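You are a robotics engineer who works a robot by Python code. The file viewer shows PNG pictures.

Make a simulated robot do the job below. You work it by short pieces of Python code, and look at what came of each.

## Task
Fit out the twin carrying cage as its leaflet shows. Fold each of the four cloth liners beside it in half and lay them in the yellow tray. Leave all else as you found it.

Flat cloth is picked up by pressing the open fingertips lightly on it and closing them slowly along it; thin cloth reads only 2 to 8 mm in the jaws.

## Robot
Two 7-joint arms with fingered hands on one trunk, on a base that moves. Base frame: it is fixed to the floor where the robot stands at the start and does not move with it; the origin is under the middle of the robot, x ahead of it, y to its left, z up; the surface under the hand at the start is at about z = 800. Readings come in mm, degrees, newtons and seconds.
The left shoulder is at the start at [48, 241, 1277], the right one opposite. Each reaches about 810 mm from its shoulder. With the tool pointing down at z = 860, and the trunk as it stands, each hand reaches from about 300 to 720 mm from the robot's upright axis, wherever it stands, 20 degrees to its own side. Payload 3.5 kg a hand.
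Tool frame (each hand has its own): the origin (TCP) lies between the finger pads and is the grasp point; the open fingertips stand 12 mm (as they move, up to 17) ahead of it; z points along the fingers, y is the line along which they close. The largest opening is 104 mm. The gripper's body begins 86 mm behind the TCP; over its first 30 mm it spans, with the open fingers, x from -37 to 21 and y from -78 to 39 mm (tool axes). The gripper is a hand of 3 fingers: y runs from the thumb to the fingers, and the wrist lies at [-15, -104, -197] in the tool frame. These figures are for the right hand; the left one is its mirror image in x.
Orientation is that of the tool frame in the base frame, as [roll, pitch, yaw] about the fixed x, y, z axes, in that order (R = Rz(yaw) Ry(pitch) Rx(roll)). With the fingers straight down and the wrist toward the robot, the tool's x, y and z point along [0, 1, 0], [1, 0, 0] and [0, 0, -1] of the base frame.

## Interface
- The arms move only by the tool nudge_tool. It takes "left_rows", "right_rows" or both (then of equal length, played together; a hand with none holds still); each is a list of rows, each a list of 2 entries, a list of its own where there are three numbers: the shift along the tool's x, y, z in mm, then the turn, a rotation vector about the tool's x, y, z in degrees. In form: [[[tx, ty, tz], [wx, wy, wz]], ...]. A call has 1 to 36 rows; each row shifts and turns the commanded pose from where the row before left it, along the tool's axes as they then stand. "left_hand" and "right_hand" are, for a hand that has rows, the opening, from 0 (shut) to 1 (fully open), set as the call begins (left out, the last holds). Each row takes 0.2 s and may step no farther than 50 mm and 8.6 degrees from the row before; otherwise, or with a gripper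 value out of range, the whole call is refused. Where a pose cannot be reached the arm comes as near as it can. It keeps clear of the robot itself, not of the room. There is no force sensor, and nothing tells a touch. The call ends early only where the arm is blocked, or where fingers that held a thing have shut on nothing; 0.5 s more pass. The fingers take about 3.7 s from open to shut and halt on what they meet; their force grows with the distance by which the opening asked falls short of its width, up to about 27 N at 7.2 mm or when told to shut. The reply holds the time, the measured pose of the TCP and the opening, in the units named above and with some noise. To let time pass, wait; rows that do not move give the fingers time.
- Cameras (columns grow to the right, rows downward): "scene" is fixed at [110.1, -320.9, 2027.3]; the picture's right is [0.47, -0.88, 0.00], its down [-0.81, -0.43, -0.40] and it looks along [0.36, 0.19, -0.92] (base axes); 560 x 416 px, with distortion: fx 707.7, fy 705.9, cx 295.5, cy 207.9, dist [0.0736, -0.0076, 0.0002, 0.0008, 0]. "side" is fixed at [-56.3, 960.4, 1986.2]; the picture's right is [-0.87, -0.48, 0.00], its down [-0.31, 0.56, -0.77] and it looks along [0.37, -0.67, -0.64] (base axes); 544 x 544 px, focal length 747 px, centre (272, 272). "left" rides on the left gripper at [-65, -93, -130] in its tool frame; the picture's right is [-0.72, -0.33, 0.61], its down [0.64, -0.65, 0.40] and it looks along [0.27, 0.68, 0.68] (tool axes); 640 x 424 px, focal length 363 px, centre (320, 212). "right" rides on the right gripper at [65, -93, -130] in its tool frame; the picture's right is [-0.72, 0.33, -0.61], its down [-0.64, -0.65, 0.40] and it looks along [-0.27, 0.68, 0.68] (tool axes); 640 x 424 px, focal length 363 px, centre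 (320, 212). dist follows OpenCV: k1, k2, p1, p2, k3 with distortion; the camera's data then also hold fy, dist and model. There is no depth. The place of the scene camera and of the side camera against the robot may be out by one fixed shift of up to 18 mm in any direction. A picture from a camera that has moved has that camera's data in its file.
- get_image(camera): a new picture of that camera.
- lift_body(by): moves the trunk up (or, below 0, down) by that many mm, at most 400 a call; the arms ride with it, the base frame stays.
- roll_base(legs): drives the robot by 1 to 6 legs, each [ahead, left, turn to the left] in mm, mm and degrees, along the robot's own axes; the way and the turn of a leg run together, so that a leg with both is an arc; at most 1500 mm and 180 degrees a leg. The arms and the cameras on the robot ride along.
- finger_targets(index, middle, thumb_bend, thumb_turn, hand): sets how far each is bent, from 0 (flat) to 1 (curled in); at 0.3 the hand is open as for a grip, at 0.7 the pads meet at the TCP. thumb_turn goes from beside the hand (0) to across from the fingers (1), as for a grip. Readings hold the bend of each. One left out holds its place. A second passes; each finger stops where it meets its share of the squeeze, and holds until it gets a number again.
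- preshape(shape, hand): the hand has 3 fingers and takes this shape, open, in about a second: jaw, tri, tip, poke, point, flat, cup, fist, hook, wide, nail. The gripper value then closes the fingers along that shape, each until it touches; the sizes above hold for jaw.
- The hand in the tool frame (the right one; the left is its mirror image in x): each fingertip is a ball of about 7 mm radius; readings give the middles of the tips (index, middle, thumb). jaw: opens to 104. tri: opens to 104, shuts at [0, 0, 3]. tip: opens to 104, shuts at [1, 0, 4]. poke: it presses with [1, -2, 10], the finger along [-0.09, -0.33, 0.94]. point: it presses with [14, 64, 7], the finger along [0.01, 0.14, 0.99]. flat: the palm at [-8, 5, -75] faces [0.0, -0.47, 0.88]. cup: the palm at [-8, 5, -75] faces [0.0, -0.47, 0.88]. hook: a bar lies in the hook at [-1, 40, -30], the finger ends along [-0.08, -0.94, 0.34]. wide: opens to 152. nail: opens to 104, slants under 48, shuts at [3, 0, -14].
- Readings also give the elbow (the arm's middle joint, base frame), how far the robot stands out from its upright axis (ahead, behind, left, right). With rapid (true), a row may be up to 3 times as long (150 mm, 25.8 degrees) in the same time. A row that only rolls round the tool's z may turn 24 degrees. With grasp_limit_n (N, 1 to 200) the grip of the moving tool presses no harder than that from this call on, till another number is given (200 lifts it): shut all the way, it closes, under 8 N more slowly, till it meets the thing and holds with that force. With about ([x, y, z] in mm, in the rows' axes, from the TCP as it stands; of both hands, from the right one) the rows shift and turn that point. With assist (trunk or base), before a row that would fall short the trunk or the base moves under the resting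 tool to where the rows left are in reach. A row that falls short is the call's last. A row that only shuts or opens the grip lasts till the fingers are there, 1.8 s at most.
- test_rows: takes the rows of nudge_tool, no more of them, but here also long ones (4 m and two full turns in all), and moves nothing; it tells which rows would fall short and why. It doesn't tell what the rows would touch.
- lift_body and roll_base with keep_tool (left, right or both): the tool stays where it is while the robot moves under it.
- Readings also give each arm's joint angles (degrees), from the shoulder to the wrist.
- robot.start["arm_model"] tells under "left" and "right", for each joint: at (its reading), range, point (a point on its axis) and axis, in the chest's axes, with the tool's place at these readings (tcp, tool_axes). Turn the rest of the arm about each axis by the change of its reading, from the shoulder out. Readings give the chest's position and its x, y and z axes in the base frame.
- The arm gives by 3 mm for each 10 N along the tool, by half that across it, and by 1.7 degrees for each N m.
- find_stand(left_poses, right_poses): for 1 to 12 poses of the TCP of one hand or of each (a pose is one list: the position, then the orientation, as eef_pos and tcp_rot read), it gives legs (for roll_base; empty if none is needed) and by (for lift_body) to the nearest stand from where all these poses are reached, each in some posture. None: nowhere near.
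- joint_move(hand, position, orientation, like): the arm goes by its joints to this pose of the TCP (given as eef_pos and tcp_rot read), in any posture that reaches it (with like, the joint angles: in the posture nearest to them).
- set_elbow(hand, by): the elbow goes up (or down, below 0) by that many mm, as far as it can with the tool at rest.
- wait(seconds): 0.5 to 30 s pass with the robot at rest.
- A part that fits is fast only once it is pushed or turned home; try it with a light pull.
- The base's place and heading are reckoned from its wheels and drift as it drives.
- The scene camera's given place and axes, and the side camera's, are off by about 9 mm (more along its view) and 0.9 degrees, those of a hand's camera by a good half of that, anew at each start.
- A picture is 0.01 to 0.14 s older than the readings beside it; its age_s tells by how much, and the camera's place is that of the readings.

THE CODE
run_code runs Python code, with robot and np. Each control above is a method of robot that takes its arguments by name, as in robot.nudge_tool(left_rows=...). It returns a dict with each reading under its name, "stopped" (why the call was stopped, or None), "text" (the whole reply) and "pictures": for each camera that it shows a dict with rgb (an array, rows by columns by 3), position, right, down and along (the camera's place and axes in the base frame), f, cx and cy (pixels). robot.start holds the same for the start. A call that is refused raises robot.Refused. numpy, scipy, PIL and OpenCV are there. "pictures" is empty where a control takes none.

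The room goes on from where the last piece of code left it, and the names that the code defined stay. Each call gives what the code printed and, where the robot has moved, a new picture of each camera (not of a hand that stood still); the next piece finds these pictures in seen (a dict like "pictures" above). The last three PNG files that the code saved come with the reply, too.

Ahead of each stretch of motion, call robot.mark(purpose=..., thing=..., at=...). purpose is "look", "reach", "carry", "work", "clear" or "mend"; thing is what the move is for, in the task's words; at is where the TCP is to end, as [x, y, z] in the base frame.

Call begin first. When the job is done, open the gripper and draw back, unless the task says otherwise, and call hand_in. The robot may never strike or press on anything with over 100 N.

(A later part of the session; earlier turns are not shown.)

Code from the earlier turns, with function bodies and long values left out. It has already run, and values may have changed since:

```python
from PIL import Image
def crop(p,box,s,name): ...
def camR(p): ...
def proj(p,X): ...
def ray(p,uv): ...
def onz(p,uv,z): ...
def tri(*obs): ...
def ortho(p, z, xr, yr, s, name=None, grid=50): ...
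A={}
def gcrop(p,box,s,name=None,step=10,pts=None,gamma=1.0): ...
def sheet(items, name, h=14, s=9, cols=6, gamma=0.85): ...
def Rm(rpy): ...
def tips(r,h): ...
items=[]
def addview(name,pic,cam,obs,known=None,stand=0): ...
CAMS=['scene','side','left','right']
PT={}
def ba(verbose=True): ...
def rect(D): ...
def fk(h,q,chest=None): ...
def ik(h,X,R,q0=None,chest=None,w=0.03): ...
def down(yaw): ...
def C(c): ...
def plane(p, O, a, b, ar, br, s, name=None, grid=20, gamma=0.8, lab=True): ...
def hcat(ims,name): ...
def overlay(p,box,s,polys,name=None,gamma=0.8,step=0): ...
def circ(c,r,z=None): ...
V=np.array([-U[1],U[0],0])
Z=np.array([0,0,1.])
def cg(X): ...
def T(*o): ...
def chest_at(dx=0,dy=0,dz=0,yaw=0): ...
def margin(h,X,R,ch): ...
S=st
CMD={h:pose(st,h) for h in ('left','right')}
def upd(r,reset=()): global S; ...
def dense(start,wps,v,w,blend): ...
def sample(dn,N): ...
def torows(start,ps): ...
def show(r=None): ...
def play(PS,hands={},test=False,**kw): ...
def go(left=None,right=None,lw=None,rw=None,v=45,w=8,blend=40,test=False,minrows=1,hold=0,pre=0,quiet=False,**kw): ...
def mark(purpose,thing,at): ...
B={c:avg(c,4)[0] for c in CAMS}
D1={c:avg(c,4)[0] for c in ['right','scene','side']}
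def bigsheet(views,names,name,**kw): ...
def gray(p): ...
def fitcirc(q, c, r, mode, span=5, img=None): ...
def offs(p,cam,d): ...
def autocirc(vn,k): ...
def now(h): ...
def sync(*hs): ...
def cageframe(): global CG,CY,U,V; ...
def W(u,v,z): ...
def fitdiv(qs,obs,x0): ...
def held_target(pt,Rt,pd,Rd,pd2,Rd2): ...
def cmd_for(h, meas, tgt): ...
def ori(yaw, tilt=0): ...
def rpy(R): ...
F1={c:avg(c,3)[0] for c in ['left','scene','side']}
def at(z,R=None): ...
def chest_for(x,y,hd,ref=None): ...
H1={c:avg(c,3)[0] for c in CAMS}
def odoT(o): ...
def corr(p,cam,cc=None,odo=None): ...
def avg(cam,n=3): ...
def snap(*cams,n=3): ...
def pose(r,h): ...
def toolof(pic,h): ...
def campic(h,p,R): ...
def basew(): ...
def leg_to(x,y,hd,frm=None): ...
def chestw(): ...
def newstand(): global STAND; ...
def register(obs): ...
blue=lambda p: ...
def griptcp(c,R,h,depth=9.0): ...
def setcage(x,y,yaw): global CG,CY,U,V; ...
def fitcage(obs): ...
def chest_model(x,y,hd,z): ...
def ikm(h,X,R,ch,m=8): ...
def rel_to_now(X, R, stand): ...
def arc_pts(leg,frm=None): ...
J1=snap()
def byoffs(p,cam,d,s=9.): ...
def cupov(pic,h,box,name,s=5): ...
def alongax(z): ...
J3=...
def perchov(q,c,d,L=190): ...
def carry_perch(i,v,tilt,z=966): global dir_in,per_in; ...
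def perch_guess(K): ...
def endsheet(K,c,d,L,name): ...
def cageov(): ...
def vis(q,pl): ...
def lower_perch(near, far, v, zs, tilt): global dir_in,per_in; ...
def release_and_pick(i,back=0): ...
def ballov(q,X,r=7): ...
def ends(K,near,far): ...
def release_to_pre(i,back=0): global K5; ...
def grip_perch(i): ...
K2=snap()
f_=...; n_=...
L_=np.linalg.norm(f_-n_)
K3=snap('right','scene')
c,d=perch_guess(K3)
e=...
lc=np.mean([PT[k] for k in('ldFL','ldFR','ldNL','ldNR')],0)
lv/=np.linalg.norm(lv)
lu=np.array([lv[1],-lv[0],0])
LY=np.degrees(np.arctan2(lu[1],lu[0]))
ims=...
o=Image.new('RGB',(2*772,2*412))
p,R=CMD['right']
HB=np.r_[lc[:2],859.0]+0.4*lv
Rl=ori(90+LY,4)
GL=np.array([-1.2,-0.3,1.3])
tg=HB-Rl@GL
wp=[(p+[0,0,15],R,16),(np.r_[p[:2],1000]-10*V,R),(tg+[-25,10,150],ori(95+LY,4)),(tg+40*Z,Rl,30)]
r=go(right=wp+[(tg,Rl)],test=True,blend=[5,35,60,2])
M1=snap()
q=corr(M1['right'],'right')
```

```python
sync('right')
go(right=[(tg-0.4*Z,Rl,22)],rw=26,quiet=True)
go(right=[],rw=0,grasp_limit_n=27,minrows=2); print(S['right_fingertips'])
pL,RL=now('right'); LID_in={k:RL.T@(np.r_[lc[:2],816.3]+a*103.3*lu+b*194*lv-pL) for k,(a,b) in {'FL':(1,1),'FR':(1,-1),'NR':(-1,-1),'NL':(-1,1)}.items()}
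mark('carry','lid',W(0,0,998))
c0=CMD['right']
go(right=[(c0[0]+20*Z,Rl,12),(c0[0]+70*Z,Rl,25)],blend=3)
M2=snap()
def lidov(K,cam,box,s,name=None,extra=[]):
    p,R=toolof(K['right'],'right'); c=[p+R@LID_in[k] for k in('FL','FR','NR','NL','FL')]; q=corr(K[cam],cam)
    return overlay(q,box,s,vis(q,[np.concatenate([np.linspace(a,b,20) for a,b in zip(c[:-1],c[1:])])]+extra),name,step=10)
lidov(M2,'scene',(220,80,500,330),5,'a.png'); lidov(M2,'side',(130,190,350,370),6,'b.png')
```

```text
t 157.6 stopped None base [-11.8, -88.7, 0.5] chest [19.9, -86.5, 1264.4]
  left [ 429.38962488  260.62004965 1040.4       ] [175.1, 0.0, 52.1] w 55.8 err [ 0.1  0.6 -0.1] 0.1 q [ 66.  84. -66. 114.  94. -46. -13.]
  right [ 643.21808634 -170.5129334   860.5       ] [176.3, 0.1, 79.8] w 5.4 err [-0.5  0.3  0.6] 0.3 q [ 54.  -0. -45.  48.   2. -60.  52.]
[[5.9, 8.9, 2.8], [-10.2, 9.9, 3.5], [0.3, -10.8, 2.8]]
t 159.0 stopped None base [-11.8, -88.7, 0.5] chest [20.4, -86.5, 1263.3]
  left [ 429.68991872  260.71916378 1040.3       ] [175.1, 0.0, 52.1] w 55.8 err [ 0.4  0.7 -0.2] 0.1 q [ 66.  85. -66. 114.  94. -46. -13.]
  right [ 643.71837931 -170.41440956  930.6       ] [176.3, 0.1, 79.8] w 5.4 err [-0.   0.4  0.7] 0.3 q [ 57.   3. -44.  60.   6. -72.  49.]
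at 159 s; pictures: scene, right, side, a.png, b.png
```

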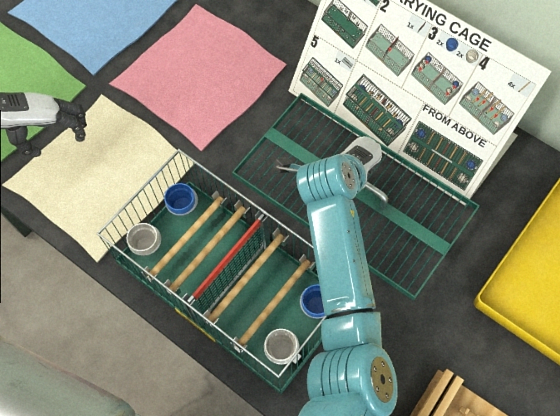

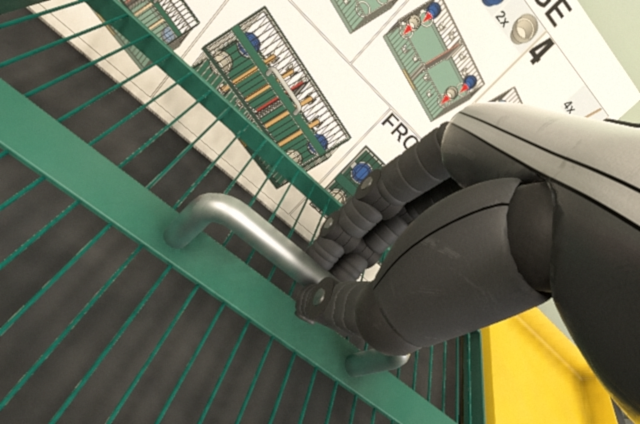

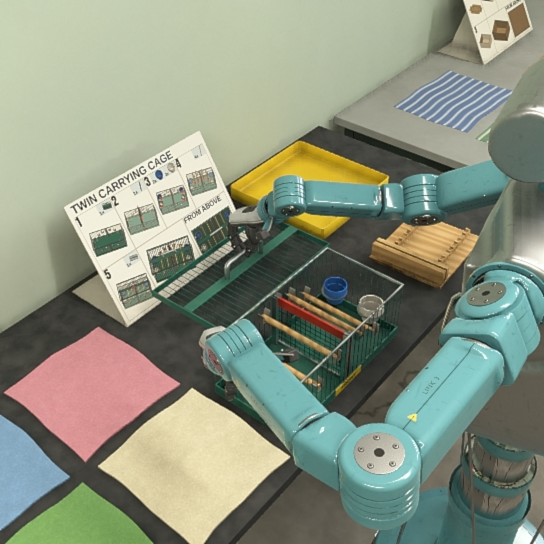

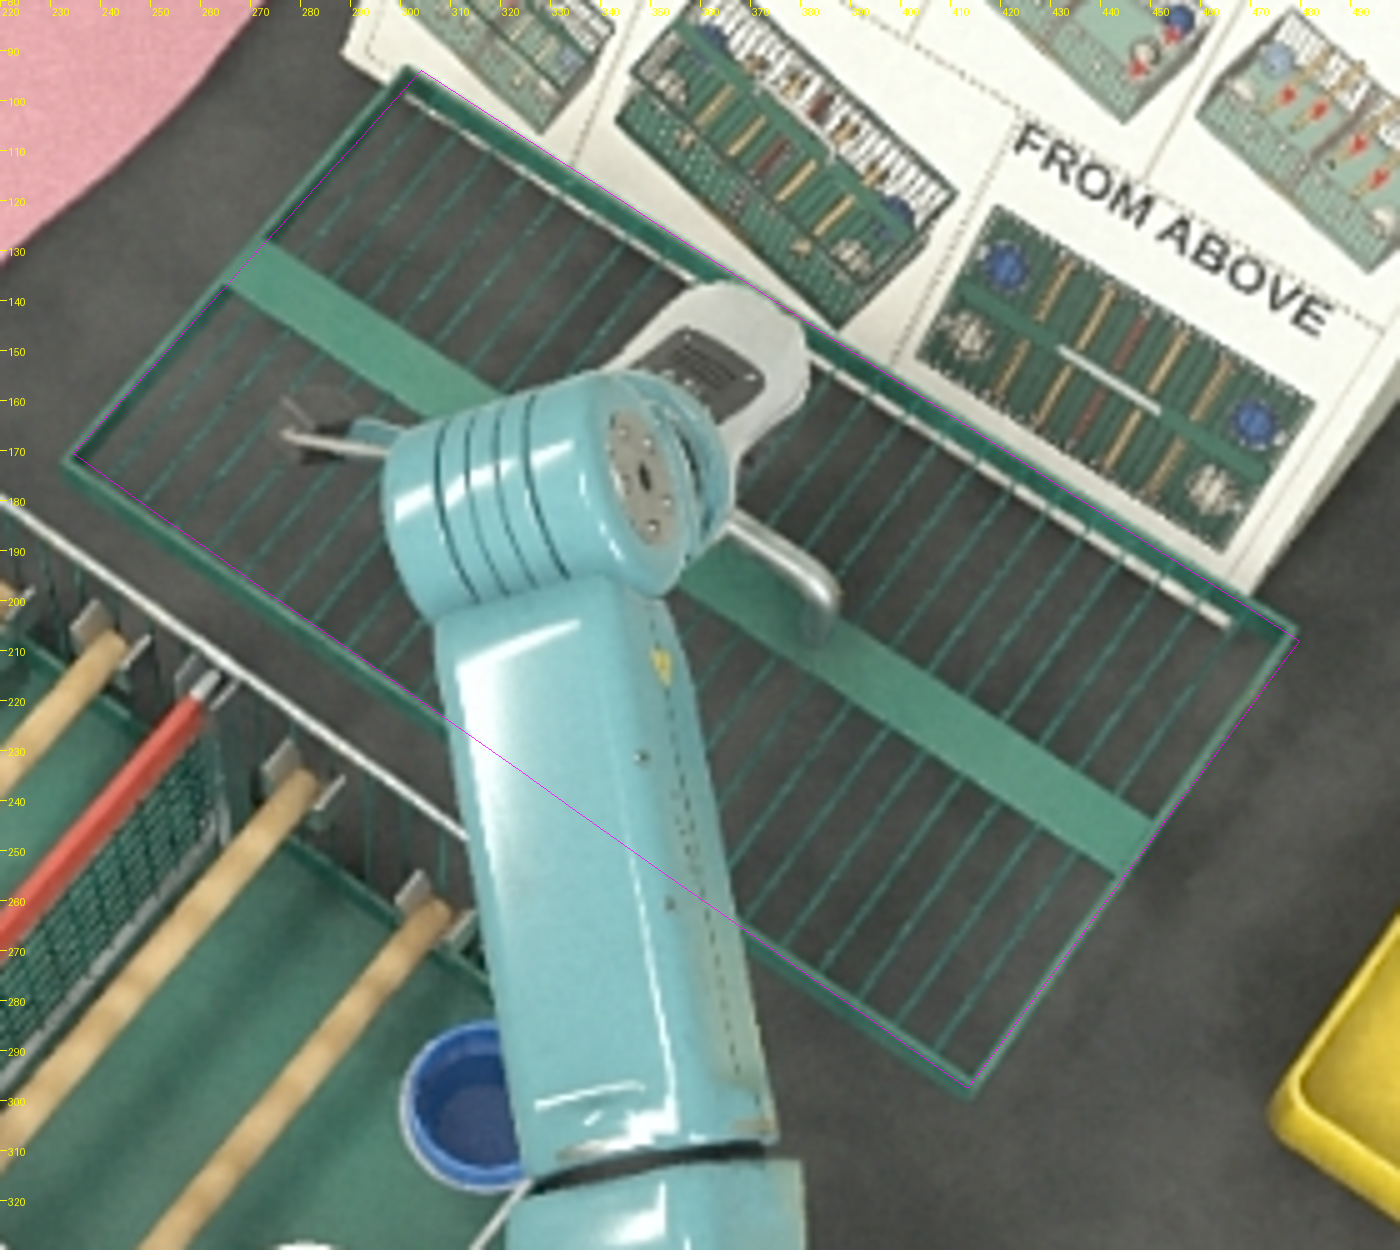

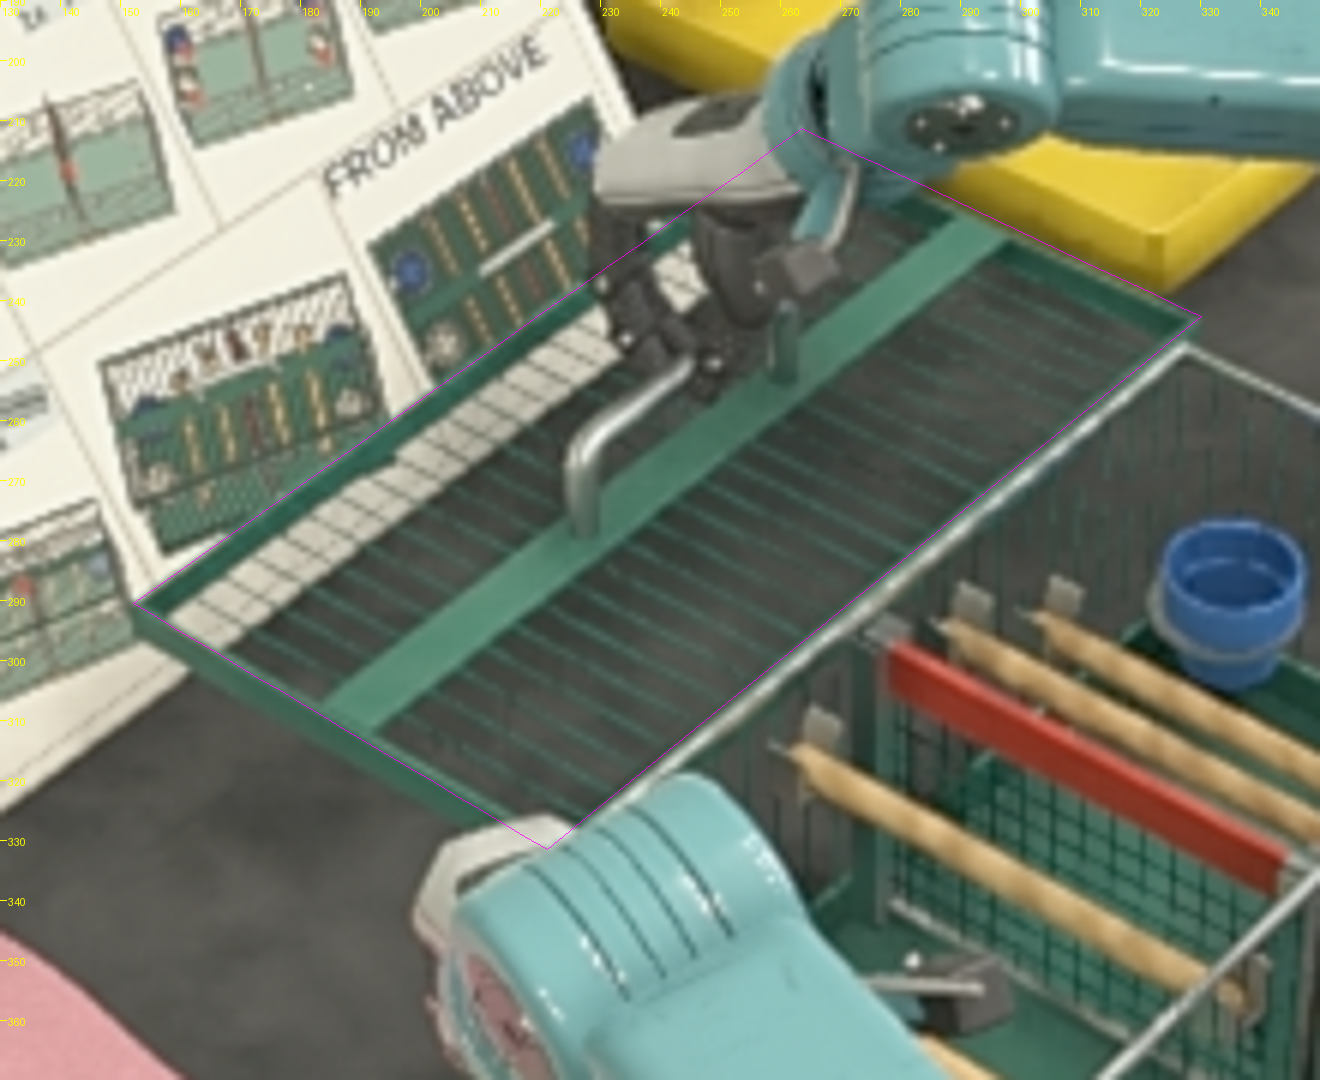

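```python
c0=CMD['right']; Rl2=ori(90+CY,4); cen=np.mean(list(LID_in.values()),0)
end=W(0,0,977)-Rl2@cen
wp=[(np.r_[c0[0][:2],1036],Rl,35),(end+15*Z,Rl2),(end,Rl2,15)]
r=go(right=wp+[(end-25*Z,Rl2)],test=True,blend=[22,12,1],v=38); assert 'every row' in r['text']
go(right=wp,blend=[22,12],v=38)
M3=snap(n=4)
rim=[np.concatenate([np.linspace(PT[a],PT[b],20) for a,b in(('cNL','cFL'),('cFL','cFR'),('cFR','cNR'),('cNR','cNL'))])]
def lidcorners(K):
    p,R=toolof(K['right'],'right'); return {k:p+R@v for k,v in LID_in.items()}
LC=lidcorners(M3); print({k:cg(v) for k,v in LC.items()})
items=[]
for cam in CAMS:
    q=corr(M3[cam],cam)
    for k,X in LC.items():
        uv=proj(q,X)
        if 0<uv[0]<q['rgb'].shape[1] and 0<uv[1]<q['rgb'].shape[0]: items.append((q,uv,cam+k))
sheet(items,'a.png',h=14,s=12,cols=4,gamma=0.65)
```

```text
14 rows: every row is in reach
right fingertips at the last pose, as now bent (base frame): [[422.0, -41.0, 995.0], [421.0, -56.0, 994.0], [402.0, -44.0, 994.0]]
STOPPED time: 160.7
left_eef_pos: [430.4, 259.1, 1040.2]
left_tcp_rot: [175.1, 0.0, 52.1]
left_width: 55.8
left_shape: jaw
left_bend: [0.49, 0.48, 0.47, 1.0]
left_fingertips: [[-5.7, 35.2, 5.3], [11.2, 35.0, 5.0], [0.8, -35.3, 2.5]]
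left_joint angles: [66.5, 84.5, -66.4, 114.3, 94.4, -45.6, -13.1]
left_elbow: [87.0, 453.0, 1246.0]
right_eef_pos: [561.6, -125.8, 1037.6]
right_tcp_rot: [176.0, 0.0, 79.8]
right_width: 0.0
right_shape: jaw
right_bend: [0.71, 0.72, 0.7, 1.0]
right_fingertips: [[6.8, 5.0, 4.2], [-11.0, 1.0, 3.1], [-0.7, -1.7, 0.6]]
right_joint angles: [57.5, 2.6, -45.0, 89.8, 5.3, -101.6, 52.8]
right_elbow: [295.0, -317.0, 1094.0]
right joints allow a turn about the tool's z of: [50.0, -120.0]
trunk travel left (down, up): [-358.0, 396.0]
robot x, y, heading: [-11.8, -88.7, 0.5]
stands out: [610.0, 240.0, 600.0, 310.0]
chest position: [20.0, -86.2, 1263.6]
chest axes: [[0.9962, 0.013, -0.0858], [-0.0131, 0.9999, -0.0002], [0.0858, 0.0013, 0.9963]]
stopped in row 7 (right hand): the held thing left the tool; the commanded pose is now the measured one
t 160.7 stopped stopped in row 7 (right hand): the held thing left the tool; the commanded pose is now the measured one base [-11.8, -88.7, 0.5] chest [20.0, -86.2, 1263.6]
  left [ 429.39051032  260.92004834 1040.2       ] [175.1, 0.0, 52.1] w 55.8 err [ 0.1  0.9 -0.3] 0.1 q [ 66.  84. -66. 114.  94. -46. -13.]
  right [ 559.45392359 -124.36550619 1037.6       ] [176.0, 0.0, 79.8] w 0.0 err [148.9 -80.4  16.7] 0.1 q [  58.    3.  -45.   90.    5. -102.   53.]
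Traceback (most recent call last):
  File "code78", line 6, in <module>
    go(right=wp,blend=[22,12],v=38)
    ~~^^^^^^^^^^^^^^^^^^^^^^^^^^^^^
  File "code13", line 72, in go
    r=play(PS,{'left':lw,'right':rw},test=test,**kw)
  File "code13", line 64, in play
    raise RuntimeError('stopped: %s'%r['stopped'])
RuntimeError: stopped: stopped in row 7 (right hand): the held thing left the tool; the commanded pose is now the measured one
at 161 s; pictures: scene, right, side
```

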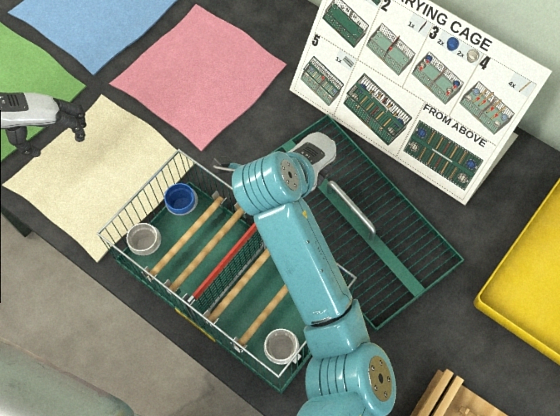

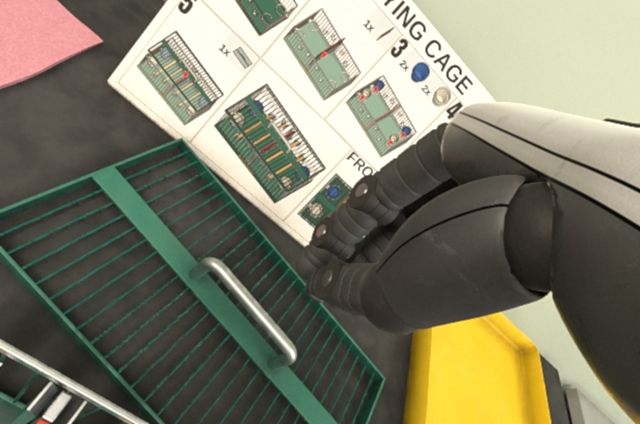

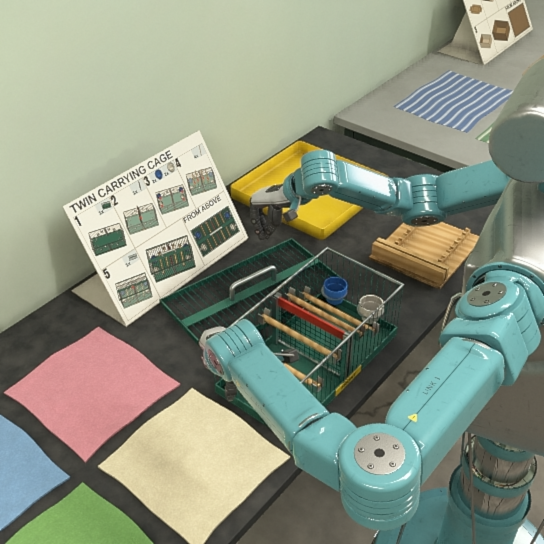

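```python
sync('right')
M4=snap(n=4)
qs={c:corr(M4[c],c) for c in CAMS}
im=overlay(qs['scene'],(90,80,500,400),3.8,rim+[[PT['lfBL']],[PT['lfBR']]],'a.png',step=10)
ortho(qs['right'],816.3,(470,830),(-420,80),3,'b.png',20)
```

```text
Traceback (most recent call last):
  File "code79", line 5, in <module>
    im=overlay(qs['scene'],(90,80,500,400),3.8,rim+[[PT['lfBL']],[PT['lfBR']]],'a.png',step=10)
                                               ^^^
NameError: name 'rim' is not defined
at 161 s; pictures: none, as the robot has not moved
```

```python
rim=[np.concatenate([np.linspace(PT[a],PT[b],20) for a,b in(('cNL','cFL'),('cFL','cFR'),('cFR','cNR'),('cNR','cNL'))])]
def lidcorners(K):
    p,R=toolof(K['right'],'right'); return {k:p+R@v for k,v in LID_in.items()}
im=overlay(qs['scene'],(90,80,500,400),3.8,rim+[[PT['lfBL']],[PT['lfBR']]],'a.png',step=10)
ortho(qs['right'],816.3,(470,830),(-420,80),3,'b.png',20)
```

```text
at 161 s; pictures: a.png, b.png
```

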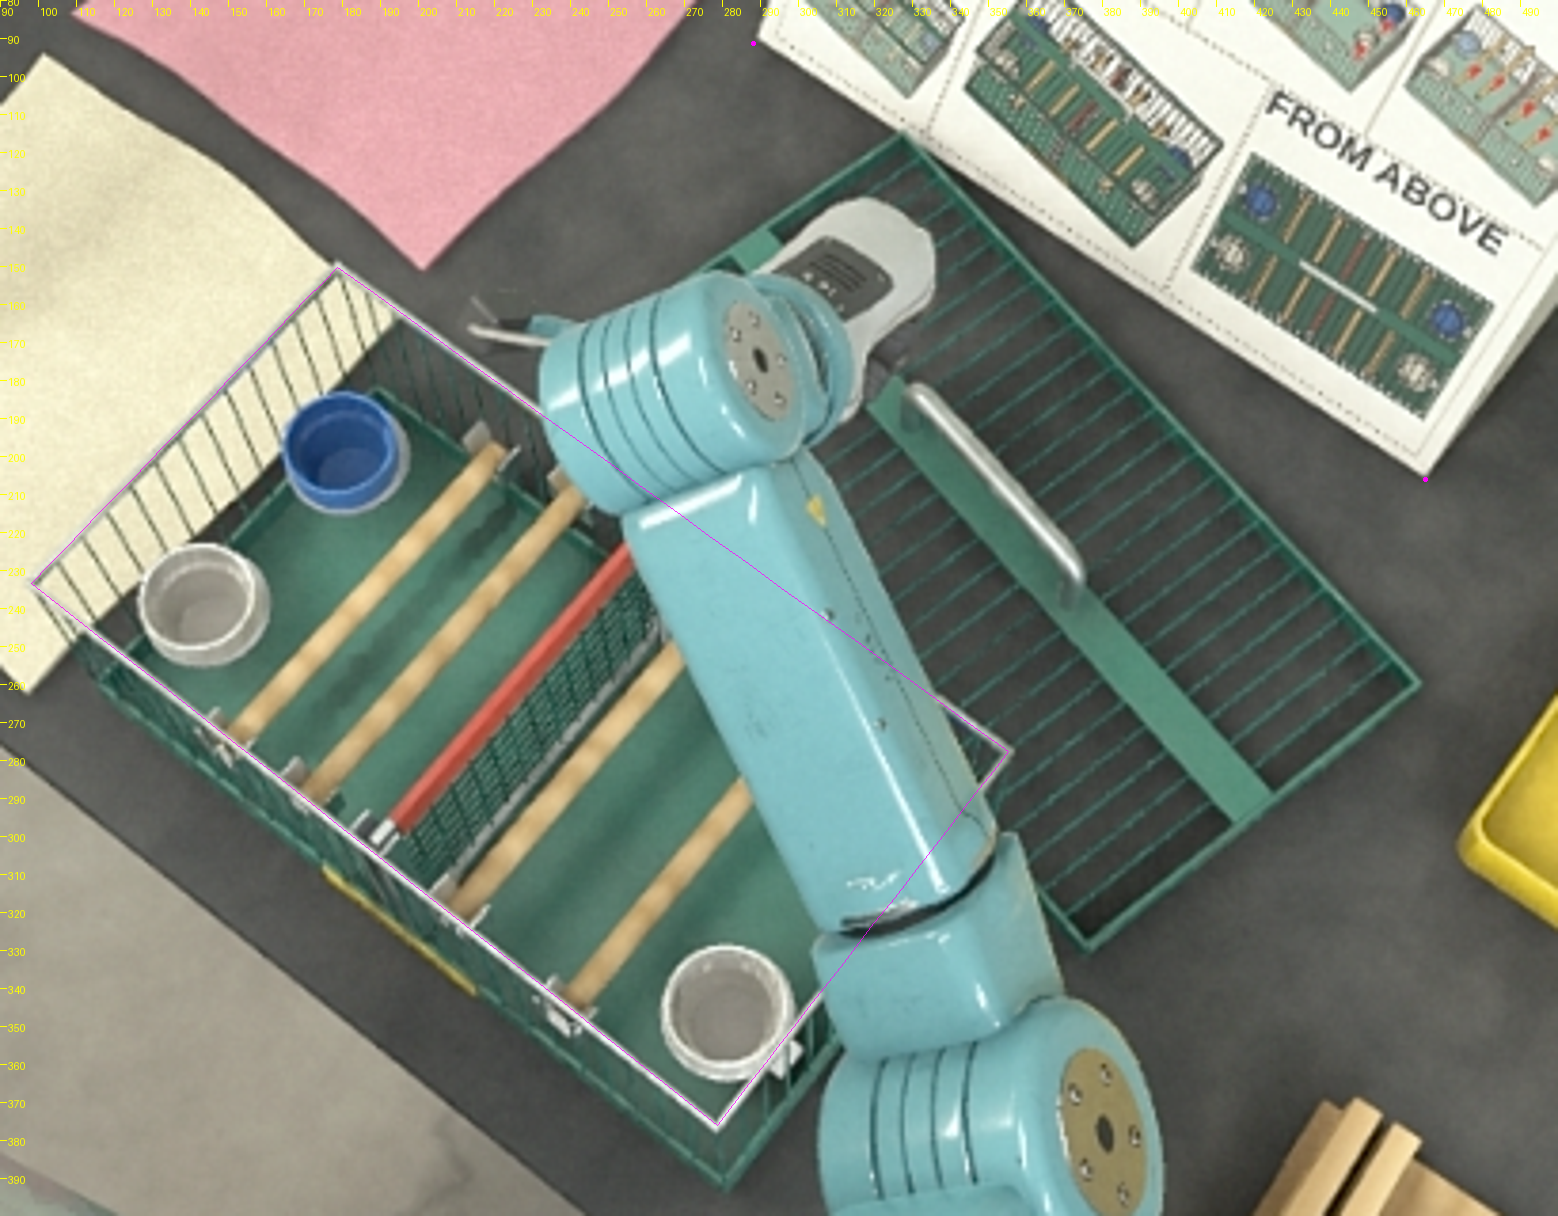

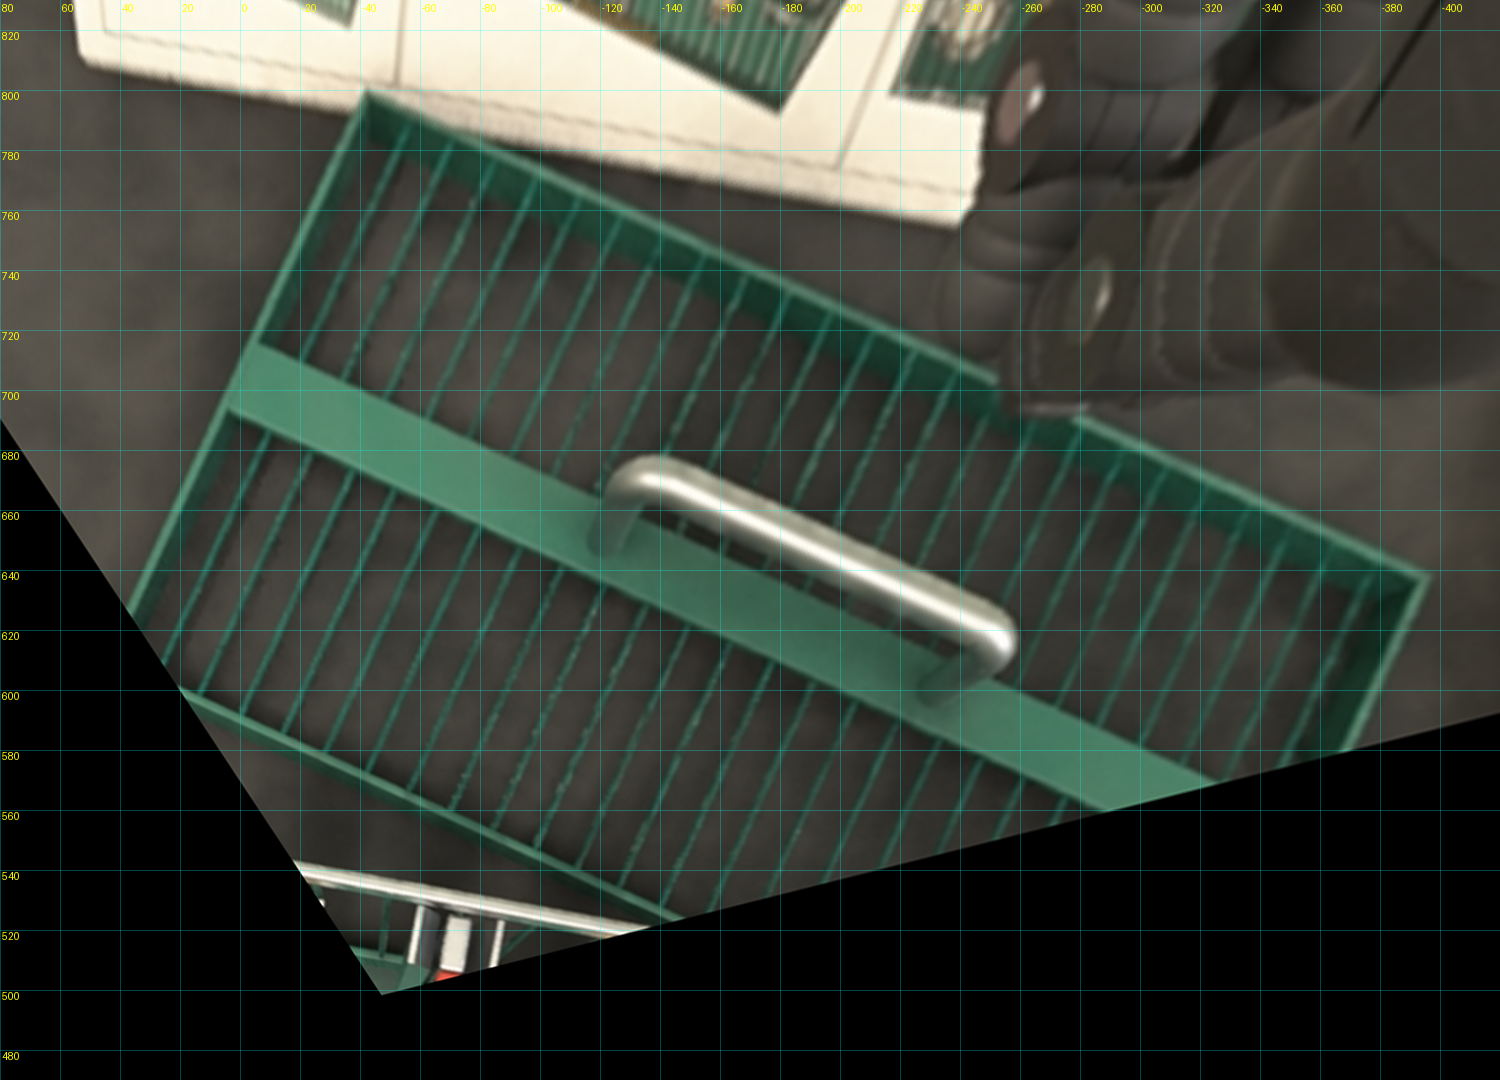

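```python
cs={'FL':onz(qs['scene'],(90+903/3.8,80+133/3.8),816.3),'FR':onz(qs['scene'],(90+1418/3.8,80+683/3.8),816.3),'NR':onz(qs['scene'],(90+1088/3.8,80+947/3.8),816.3)}
print(cs)
lv=np.array([799.5-638,-42+395,0.]); lv/=np.linalg.norm(lv); lu=np.array([lv[1],-lv[0],0]); LY=np.degrees(np.arctan2(lu[1],lu[0]))
lc=np.array([718.7,-218.5,816.3])-103.3*lu; print(lc,(cs['FL']+cs['NR'])/2,LY)
HB=np.r_[lc[:2],859.0]; Rl=ori(90+LY,3); GL=np.array([-1.3,-0.3,-8.5])
tg=HB-Rl@GL
mark('mend','lid',tg)
wp=[(tg+90*Z,Rl),(tg+42*Z,Rl,30)]
r=go(right=wp+[(tg,Rl)],test=True,blend=[40,2]); assert 'every row' in r['text']
go(right=wp,rw=32)
M5=snap('right'); q=corr(M5['right'],'right')
overlay(q,(100,150,500,424),3.6,perchov(q,HB,lv,100)+[[HB+s*60*lv,HB+s*60*lv-41*Z] for s in(-1,1)],'a.png')
```

```text
{'FL': array([798.74636514, -42.78790909, 816.3       ]), 'FR': array([ 637.92799347, -395.56428287,  816.3       ]), 'NR': array([ 449.45316664, -310.74503523,  816.3       ])}
[ 624.76422794 -175.52371901  816.3       ] [ 624.09976589 -176.76647216  816.3       ] -24.58443024020843
8 rows: every row is in reach
right fingertips at the last pose, as now bent (base frame): [[636.0, -172.0, 847.0], [624.0, -187.0, 848.0], [627.0, -176.0, 850.0]]
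t 162.7 stopped None base [-11.8, -88.7, 0.5] chest [20.1, -86.4, 1263.6]
  left [ 429.49021474  260.81975363 1040.3       ] [175.1, 0.0, 52.1] w 55.8 err [ 0.2  0.8 -0.2] 0.1 q [ 66.  85. -66. 114.  94. -46. -13.]
  right [ 625.2042929  -175.15978672  892.7       ] [177.1, 0.1, 65.8] w 33.8 err [-0.8 -0.5  0.2] 0.3 q [ 54.  -1. -44.  56.  -4. -77.  64.]
at 163 s; pictures: scene, right, side, a.png
```

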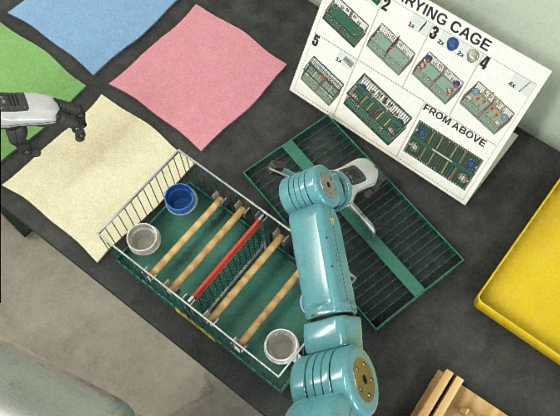

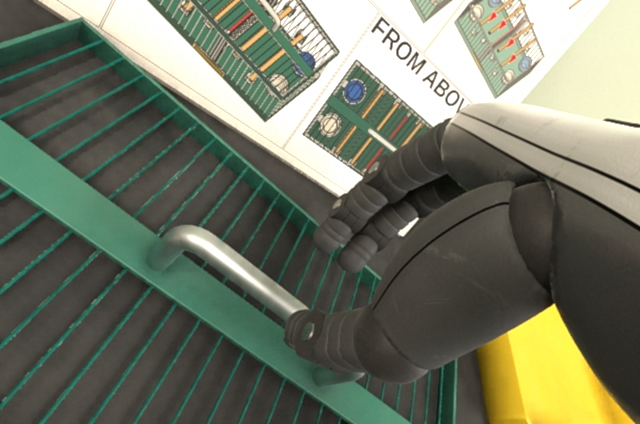

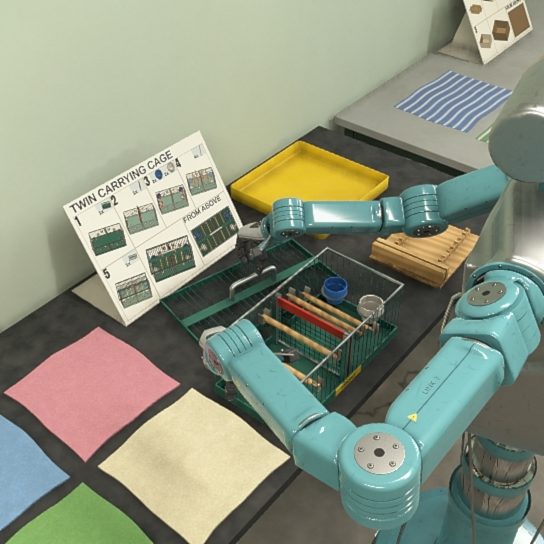

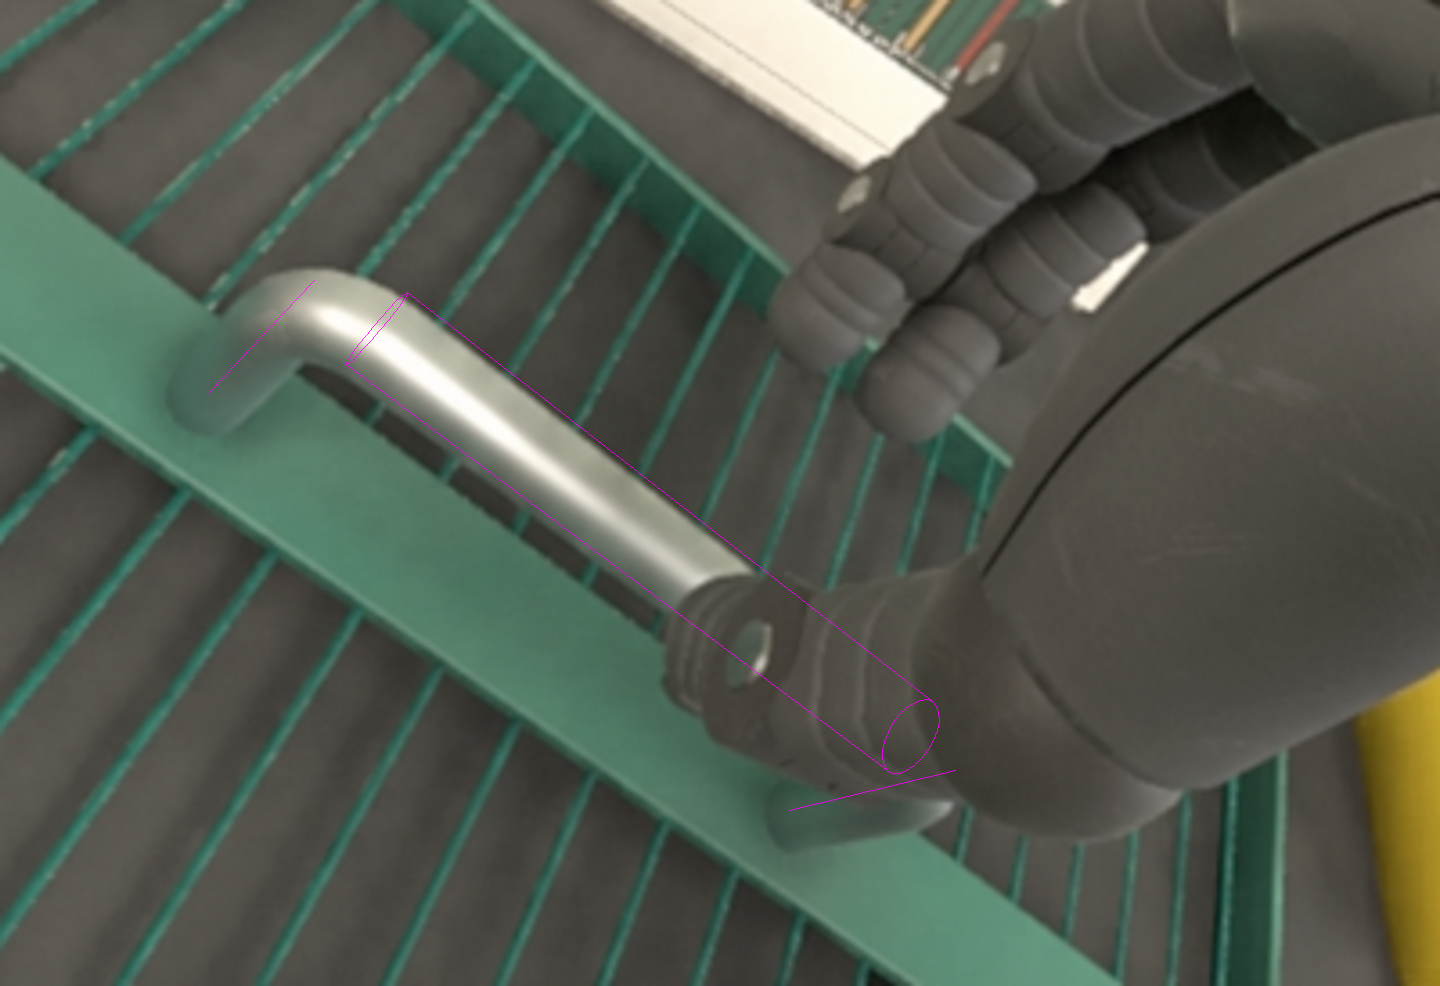

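```python
import inspect
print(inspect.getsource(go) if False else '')
print('tg',tg,'lc',lc,'LY',LY,'lu',lu,'lv',lv,'HB',HB)
print(now('right'))
print(CMD['right'])
print(rpy(Rl))
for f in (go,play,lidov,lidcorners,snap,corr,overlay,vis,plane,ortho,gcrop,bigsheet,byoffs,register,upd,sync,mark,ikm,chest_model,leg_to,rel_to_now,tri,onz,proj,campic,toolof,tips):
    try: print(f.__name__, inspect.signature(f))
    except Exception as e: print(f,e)
P=snap('scene','side','right',n=2)
print(type(P), P.keys() if isinstance(P,dict) else len(P))
```

```text
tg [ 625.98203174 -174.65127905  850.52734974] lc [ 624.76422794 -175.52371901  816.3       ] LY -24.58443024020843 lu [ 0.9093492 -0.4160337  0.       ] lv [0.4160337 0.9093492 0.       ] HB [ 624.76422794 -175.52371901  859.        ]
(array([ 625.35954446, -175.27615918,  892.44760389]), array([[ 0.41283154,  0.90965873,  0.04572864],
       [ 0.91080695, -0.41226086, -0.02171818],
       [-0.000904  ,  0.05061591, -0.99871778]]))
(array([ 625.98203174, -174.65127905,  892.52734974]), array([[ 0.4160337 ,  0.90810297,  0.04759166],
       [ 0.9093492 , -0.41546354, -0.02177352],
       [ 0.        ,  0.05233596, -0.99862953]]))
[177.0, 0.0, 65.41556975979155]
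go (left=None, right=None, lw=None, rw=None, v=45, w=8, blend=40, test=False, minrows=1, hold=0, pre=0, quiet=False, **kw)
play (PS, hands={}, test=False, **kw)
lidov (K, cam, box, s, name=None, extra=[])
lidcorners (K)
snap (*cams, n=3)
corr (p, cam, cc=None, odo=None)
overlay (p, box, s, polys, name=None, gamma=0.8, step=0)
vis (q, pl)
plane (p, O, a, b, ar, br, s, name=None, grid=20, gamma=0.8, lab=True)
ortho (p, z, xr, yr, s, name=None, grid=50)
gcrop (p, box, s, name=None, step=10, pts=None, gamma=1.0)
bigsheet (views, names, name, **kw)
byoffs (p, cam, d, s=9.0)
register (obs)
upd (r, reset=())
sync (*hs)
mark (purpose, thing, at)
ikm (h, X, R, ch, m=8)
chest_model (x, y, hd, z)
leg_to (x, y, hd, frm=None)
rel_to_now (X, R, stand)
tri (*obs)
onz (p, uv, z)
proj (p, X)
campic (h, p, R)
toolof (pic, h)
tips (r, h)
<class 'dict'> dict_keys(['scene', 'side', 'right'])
at 163 s; pictures: none, as the robot has not moved
```

```python
from PIL import Image
for c in ('scene','side','right'):
    Image.fromarray(np.clip(P[c]['rgb'],0,255).astype(np.uint8)).resize((P[c]['rgb'].shape[1]*2,P[c]['rgb'].shape[0]*2),Image.LANCZOS).save(f'/tmp/v_{c}.png')
print(lidcorners.__doc__, lidov.__doc__)
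import dis
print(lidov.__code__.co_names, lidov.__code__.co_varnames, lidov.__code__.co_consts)
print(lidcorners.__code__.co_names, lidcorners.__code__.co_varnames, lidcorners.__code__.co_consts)
print(LID_in)
print(rim)
```

```text
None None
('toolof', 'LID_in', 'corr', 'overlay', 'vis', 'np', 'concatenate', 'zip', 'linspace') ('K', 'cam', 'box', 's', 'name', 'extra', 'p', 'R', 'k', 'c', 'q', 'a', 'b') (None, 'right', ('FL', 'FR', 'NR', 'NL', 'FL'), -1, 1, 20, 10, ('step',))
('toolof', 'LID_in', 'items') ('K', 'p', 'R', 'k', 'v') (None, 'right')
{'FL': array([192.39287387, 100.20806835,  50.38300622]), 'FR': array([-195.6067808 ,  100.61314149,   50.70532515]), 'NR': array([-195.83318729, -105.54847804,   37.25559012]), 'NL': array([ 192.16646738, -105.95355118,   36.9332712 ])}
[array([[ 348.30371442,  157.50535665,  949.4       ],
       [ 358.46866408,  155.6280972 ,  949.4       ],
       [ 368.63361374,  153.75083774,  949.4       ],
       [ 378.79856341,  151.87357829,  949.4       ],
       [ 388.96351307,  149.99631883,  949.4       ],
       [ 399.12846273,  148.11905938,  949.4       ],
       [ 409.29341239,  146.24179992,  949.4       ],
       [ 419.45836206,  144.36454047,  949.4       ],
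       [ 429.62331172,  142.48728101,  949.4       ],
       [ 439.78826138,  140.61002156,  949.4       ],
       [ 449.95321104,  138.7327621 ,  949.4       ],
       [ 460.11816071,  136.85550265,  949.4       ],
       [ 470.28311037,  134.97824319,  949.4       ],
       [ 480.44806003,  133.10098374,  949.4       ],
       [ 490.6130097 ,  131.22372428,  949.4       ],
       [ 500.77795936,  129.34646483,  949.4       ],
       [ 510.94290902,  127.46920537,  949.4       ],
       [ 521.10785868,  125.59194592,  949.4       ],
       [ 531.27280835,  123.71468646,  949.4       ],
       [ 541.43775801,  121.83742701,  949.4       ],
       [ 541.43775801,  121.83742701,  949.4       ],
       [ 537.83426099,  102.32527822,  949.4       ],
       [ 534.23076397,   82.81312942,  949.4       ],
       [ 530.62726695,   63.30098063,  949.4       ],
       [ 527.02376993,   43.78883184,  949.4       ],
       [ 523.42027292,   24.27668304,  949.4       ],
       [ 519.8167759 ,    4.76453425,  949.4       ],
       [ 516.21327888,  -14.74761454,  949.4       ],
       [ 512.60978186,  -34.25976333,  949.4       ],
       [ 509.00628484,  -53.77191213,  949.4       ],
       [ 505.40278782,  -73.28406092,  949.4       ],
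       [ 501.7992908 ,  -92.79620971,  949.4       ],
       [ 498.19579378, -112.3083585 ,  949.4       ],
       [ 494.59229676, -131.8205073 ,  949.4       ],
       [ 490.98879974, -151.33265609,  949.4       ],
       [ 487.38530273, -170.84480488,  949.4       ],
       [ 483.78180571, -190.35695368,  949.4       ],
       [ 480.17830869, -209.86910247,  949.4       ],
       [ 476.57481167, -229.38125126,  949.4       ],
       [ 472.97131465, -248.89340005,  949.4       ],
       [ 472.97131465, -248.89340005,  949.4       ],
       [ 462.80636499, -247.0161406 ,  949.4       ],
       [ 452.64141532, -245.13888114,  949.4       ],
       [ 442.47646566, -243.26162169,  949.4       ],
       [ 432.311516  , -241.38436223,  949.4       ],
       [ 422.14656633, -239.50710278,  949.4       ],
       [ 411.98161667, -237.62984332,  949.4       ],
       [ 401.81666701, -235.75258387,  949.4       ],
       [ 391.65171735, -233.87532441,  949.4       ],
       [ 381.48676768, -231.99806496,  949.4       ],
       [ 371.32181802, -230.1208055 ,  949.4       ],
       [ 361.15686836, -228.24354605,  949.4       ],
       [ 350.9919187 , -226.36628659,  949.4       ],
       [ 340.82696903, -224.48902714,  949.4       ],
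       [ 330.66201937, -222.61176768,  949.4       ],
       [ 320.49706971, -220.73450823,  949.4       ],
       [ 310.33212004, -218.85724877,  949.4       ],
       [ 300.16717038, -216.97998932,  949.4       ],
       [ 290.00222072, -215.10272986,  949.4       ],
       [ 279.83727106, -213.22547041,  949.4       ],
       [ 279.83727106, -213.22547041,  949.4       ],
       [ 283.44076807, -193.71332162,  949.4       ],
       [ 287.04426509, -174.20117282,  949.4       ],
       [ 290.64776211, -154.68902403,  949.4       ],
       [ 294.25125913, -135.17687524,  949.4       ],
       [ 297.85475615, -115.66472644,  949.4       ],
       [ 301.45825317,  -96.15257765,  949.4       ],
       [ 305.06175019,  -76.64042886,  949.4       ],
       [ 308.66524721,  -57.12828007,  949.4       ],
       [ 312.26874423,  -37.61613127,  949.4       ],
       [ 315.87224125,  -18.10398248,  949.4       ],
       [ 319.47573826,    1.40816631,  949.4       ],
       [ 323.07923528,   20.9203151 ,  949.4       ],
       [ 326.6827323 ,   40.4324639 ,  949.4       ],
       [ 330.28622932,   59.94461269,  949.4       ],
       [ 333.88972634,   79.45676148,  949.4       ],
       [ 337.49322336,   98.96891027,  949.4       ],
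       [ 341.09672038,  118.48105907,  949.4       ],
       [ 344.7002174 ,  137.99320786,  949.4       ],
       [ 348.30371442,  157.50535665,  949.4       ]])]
at 163 s; pictures: v_scene.png, v_side.png, v_right.png
```

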